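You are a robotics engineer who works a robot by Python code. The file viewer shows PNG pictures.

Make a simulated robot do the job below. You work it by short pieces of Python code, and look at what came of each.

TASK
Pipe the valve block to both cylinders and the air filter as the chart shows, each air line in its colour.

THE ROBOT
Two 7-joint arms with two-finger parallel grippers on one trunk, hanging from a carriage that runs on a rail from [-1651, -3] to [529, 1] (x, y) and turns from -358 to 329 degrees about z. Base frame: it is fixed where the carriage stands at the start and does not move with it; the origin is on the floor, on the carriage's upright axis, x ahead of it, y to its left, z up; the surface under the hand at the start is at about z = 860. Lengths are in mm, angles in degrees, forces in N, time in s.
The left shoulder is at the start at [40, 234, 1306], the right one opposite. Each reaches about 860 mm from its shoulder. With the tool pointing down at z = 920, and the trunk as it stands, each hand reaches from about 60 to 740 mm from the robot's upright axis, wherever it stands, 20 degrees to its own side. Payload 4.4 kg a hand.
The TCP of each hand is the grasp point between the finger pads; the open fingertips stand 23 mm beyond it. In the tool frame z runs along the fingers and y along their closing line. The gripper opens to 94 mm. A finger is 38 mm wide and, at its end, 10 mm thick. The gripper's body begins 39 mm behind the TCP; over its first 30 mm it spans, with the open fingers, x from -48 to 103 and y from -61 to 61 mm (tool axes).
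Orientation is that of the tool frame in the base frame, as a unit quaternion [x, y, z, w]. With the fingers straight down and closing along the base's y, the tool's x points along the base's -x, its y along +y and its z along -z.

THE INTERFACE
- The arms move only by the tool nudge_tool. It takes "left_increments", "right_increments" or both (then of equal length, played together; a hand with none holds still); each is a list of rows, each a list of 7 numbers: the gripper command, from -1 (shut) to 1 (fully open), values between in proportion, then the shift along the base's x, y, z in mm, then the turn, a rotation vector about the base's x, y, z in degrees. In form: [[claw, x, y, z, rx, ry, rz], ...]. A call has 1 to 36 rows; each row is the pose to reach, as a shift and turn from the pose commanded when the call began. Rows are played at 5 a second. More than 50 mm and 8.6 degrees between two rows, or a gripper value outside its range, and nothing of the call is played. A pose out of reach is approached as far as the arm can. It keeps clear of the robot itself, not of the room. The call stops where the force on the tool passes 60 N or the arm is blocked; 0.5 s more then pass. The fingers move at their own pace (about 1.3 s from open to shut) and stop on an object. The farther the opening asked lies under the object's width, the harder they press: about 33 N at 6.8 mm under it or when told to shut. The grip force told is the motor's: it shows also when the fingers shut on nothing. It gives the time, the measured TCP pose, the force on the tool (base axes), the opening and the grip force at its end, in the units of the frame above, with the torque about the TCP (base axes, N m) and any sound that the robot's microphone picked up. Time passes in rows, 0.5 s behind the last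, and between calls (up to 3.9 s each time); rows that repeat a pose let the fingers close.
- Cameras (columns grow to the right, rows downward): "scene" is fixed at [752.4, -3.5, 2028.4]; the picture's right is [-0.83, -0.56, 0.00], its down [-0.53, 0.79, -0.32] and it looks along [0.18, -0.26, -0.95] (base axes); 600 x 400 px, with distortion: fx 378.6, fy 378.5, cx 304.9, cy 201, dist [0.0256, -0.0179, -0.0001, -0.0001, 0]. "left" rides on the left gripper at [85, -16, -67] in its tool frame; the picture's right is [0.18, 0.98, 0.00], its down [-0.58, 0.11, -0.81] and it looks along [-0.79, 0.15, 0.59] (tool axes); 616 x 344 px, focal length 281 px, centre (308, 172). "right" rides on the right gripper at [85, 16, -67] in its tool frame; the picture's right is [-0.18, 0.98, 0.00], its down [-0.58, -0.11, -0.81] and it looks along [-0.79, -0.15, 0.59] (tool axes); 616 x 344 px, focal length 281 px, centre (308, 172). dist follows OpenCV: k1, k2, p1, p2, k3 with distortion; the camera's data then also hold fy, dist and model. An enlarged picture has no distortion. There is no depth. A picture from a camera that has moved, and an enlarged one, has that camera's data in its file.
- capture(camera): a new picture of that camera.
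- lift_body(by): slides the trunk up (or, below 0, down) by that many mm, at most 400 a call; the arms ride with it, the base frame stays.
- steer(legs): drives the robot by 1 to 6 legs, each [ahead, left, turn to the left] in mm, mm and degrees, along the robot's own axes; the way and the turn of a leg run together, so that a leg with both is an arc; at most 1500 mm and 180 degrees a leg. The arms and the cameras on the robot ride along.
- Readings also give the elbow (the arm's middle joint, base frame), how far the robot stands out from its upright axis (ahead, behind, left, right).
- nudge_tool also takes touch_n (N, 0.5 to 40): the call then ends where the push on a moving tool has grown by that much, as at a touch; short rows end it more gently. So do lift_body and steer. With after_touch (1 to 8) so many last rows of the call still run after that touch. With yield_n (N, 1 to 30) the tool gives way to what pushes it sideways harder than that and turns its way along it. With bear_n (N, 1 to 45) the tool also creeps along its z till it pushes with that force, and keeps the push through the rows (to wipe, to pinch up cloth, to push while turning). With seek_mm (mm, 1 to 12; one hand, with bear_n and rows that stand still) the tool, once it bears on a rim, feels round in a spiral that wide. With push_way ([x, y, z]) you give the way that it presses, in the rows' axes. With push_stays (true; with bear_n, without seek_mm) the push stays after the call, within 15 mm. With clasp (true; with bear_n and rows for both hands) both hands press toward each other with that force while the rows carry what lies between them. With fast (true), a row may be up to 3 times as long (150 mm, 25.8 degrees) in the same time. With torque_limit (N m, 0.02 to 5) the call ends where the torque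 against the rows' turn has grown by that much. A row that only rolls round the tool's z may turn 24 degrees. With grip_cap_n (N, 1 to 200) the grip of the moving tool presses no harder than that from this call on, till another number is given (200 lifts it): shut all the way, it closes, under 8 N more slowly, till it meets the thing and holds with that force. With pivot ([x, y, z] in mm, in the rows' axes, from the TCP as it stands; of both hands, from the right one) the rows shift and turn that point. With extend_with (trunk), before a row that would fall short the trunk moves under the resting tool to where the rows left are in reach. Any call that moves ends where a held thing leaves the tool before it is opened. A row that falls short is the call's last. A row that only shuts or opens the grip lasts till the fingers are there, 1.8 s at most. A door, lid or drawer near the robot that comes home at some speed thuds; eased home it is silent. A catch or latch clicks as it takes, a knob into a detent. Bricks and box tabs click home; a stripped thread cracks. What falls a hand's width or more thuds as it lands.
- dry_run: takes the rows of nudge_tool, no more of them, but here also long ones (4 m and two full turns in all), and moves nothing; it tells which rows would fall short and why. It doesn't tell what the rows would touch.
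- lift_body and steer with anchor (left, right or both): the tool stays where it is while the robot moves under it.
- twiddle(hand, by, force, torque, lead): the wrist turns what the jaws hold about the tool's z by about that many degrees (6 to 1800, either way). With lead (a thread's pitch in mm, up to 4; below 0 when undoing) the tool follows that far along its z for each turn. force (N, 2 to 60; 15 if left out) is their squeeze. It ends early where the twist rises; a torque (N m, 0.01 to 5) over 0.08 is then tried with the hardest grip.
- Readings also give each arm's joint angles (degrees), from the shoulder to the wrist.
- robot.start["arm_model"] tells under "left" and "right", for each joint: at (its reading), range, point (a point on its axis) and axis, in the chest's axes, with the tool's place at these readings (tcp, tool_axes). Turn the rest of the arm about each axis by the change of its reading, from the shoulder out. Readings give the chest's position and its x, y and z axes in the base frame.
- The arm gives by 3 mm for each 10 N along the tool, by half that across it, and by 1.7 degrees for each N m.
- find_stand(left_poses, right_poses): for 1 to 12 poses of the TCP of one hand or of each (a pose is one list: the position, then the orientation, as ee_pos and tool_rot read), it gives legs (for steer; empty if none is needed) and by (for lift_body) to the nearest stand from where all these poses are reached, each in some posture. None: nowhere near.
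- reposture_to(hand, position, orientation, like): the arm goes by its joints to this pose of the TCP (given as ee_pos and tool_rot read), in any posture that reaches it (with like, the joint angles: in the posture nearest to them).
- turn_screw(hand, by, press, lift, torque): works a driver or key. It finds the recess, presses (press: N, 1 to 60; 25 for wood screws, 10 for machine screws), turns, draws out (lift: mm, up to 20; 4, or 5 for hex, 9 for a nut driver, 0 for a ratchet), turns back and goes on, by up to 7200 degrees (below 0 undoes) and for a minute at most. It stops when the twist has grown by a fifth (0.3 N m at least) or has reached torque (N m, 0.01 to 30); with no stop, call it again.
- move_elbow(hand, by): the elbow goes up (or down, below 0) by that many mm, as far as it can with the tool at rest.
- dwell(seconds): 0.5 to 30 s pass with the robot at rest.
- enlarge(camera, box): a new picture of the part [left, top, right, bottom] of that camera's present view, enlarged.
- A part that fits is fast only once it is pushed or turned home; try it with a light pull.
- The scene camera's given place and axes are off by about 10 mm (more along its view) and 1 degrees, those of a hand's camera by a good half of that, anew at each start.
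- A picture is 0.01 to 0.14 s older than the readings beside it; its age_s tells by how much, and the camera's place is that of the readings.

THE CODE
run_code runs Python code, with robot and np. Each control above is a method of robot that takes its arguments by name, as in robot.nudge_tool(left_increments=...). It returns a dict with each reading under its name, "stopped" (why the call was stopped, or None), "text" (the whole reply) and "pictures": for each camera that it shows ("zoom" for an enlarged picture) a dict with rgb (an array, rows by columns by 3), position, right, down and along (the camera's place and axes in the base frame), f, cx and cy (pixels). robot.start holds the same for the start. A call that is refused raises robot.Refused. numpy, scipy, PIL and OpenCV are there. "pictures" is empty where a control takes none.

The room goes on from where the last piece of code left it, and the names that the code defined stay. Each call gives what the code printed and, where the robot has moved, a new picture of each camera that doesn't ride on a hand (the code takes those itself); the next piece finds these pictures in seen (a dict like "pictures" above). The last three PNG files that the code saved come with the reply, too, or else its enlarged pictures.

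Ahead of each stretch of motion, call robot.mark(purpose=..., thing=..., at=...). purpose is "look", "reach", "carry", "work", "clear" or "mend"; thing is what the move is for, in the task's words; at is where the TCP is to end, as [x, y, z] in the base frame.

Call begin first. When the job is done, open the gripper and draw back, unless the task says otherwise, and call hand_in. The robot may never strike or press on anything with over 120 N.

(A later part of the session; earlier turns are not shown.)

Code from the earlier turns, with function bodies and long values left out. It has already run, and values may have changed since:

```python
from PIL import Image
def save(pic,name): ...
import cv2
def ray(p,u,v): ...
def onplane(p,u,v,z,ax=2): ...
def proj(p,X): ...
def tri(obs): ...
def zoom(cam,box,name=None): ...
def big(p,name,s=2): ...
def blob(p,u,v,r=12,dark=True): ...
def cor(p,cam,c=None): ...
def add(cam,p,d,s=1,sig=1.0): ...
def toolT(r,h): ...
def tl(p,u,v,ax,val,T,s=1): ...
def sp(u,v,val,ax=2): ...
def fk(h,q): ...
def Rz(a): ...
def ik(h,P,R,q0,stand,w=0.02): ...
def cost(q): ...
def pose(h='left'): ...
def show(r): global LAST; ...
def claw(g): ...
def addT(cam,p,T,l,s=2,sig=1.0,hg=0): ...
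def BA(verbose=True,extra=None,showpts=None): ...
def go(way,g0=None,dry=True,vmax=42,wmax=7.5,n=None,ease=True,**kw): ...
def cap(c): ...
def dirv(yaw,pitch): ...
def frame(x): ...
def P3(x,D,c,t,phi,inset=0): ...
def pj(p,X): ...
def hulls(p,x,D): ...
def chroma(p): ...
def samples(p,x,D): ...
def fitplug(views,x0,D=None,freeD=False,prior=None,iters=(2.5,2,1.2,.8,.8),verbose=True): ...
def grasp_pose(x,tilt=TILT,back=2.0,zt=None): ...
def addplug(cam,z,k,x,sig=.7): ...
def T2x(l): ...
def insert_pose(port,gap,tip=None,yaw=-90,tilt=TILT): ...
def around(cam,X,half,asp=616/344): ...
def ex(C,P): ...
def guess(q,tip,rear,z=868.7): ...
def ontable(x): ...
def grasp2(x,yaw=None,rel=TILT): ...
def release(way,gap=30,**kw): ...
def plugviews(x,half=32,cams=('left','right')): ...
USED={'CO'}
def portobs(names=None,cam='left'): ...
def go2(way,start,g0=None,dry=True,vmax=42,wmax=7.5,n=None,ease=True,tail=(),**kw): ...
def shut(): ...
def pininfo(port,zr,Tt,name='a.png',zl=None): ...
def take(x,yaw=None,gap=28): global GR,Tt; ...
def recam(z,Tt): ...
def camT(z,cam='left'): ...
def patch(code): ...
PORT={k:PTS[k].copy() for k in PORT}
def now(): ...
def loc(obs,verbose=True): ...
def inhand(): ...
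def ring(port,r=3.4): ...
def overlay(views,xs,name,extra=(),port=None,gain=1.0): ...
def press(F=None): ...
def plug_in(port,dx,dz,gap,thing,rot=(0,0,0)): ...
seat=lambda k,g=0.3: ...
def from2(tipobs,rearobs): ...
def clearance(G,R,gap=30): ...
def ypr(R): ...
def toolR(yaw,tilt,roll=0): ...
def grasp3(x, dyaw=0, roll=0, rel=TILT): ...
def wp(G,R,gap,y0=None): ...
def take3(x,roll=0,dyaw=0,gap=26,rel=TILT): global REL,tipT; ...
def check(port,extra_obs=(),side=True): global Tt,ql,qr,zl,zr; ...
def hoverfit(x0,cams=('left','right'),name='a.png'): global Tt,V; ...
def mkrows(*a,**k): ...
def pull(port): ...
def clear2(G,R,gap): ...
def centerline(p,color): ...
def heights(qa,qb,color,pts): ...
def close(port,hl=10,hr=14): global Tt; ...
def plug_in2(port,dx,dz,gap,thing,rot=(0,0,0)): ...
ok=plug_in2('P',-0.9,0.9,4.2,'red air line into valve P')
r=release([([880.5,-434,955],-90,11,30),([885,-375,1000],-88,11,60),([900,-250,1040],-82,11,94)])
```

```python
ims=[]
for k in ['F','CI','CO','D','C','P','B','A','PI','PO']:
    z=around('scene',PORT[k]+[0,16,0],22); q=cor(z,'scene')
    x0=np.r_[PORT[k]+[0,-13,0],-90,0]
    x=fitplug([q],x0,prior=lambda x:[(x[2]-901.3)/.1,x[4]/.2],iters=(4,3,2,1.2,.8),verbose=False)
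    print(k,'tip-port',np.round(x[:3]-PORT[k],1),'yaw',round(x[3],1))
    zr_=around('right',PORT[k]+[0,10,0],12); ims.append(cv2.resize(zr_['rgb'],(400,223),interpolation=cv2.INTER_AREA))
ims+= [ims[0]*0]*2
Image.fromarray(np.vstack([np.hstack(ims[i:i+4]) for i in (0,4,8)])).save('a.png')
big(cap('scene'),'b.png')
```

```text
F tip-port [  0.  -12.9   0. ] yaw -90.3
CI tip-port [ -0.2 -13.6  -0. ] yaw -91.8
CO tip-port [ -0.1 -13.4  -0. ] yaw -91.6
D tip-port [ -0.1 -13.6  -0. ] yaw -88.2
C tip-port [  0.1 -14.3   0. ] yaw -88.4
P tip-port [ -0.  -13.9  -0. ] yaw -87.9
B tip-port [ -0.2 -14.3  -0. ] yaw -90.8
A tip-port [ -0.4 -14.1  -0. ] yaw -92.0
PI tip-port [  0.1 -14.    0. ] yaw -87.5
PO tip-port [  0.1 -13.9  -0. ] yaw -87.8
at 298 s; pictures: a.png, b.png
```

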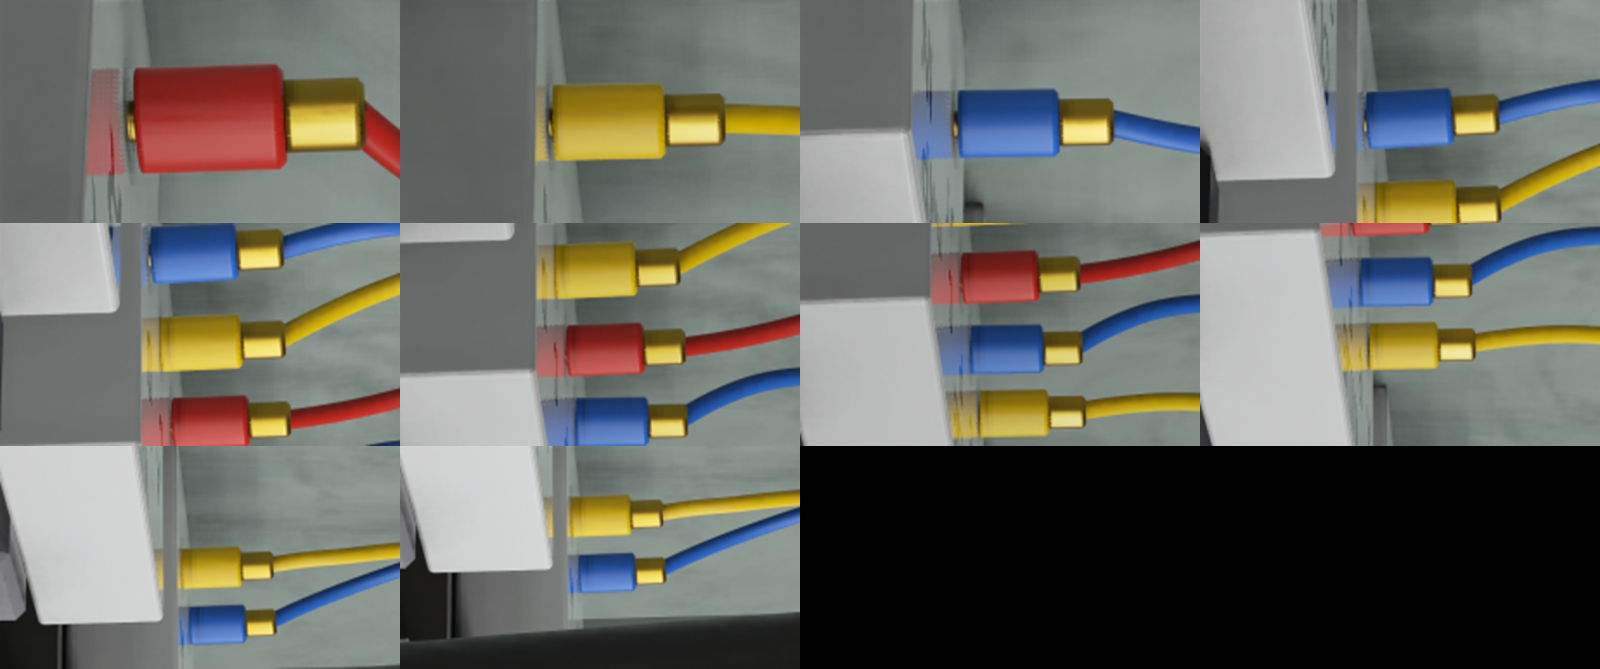

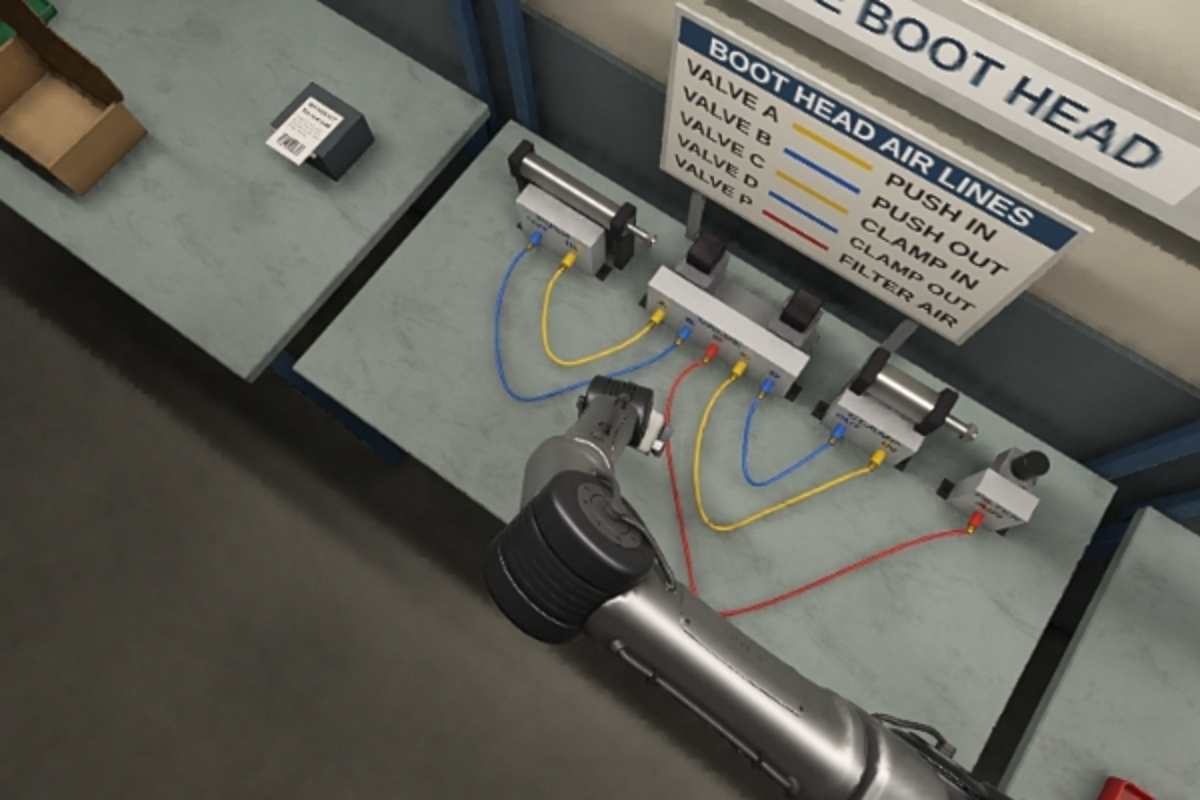

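Request:
hand_in()

```text
Handed in.
```

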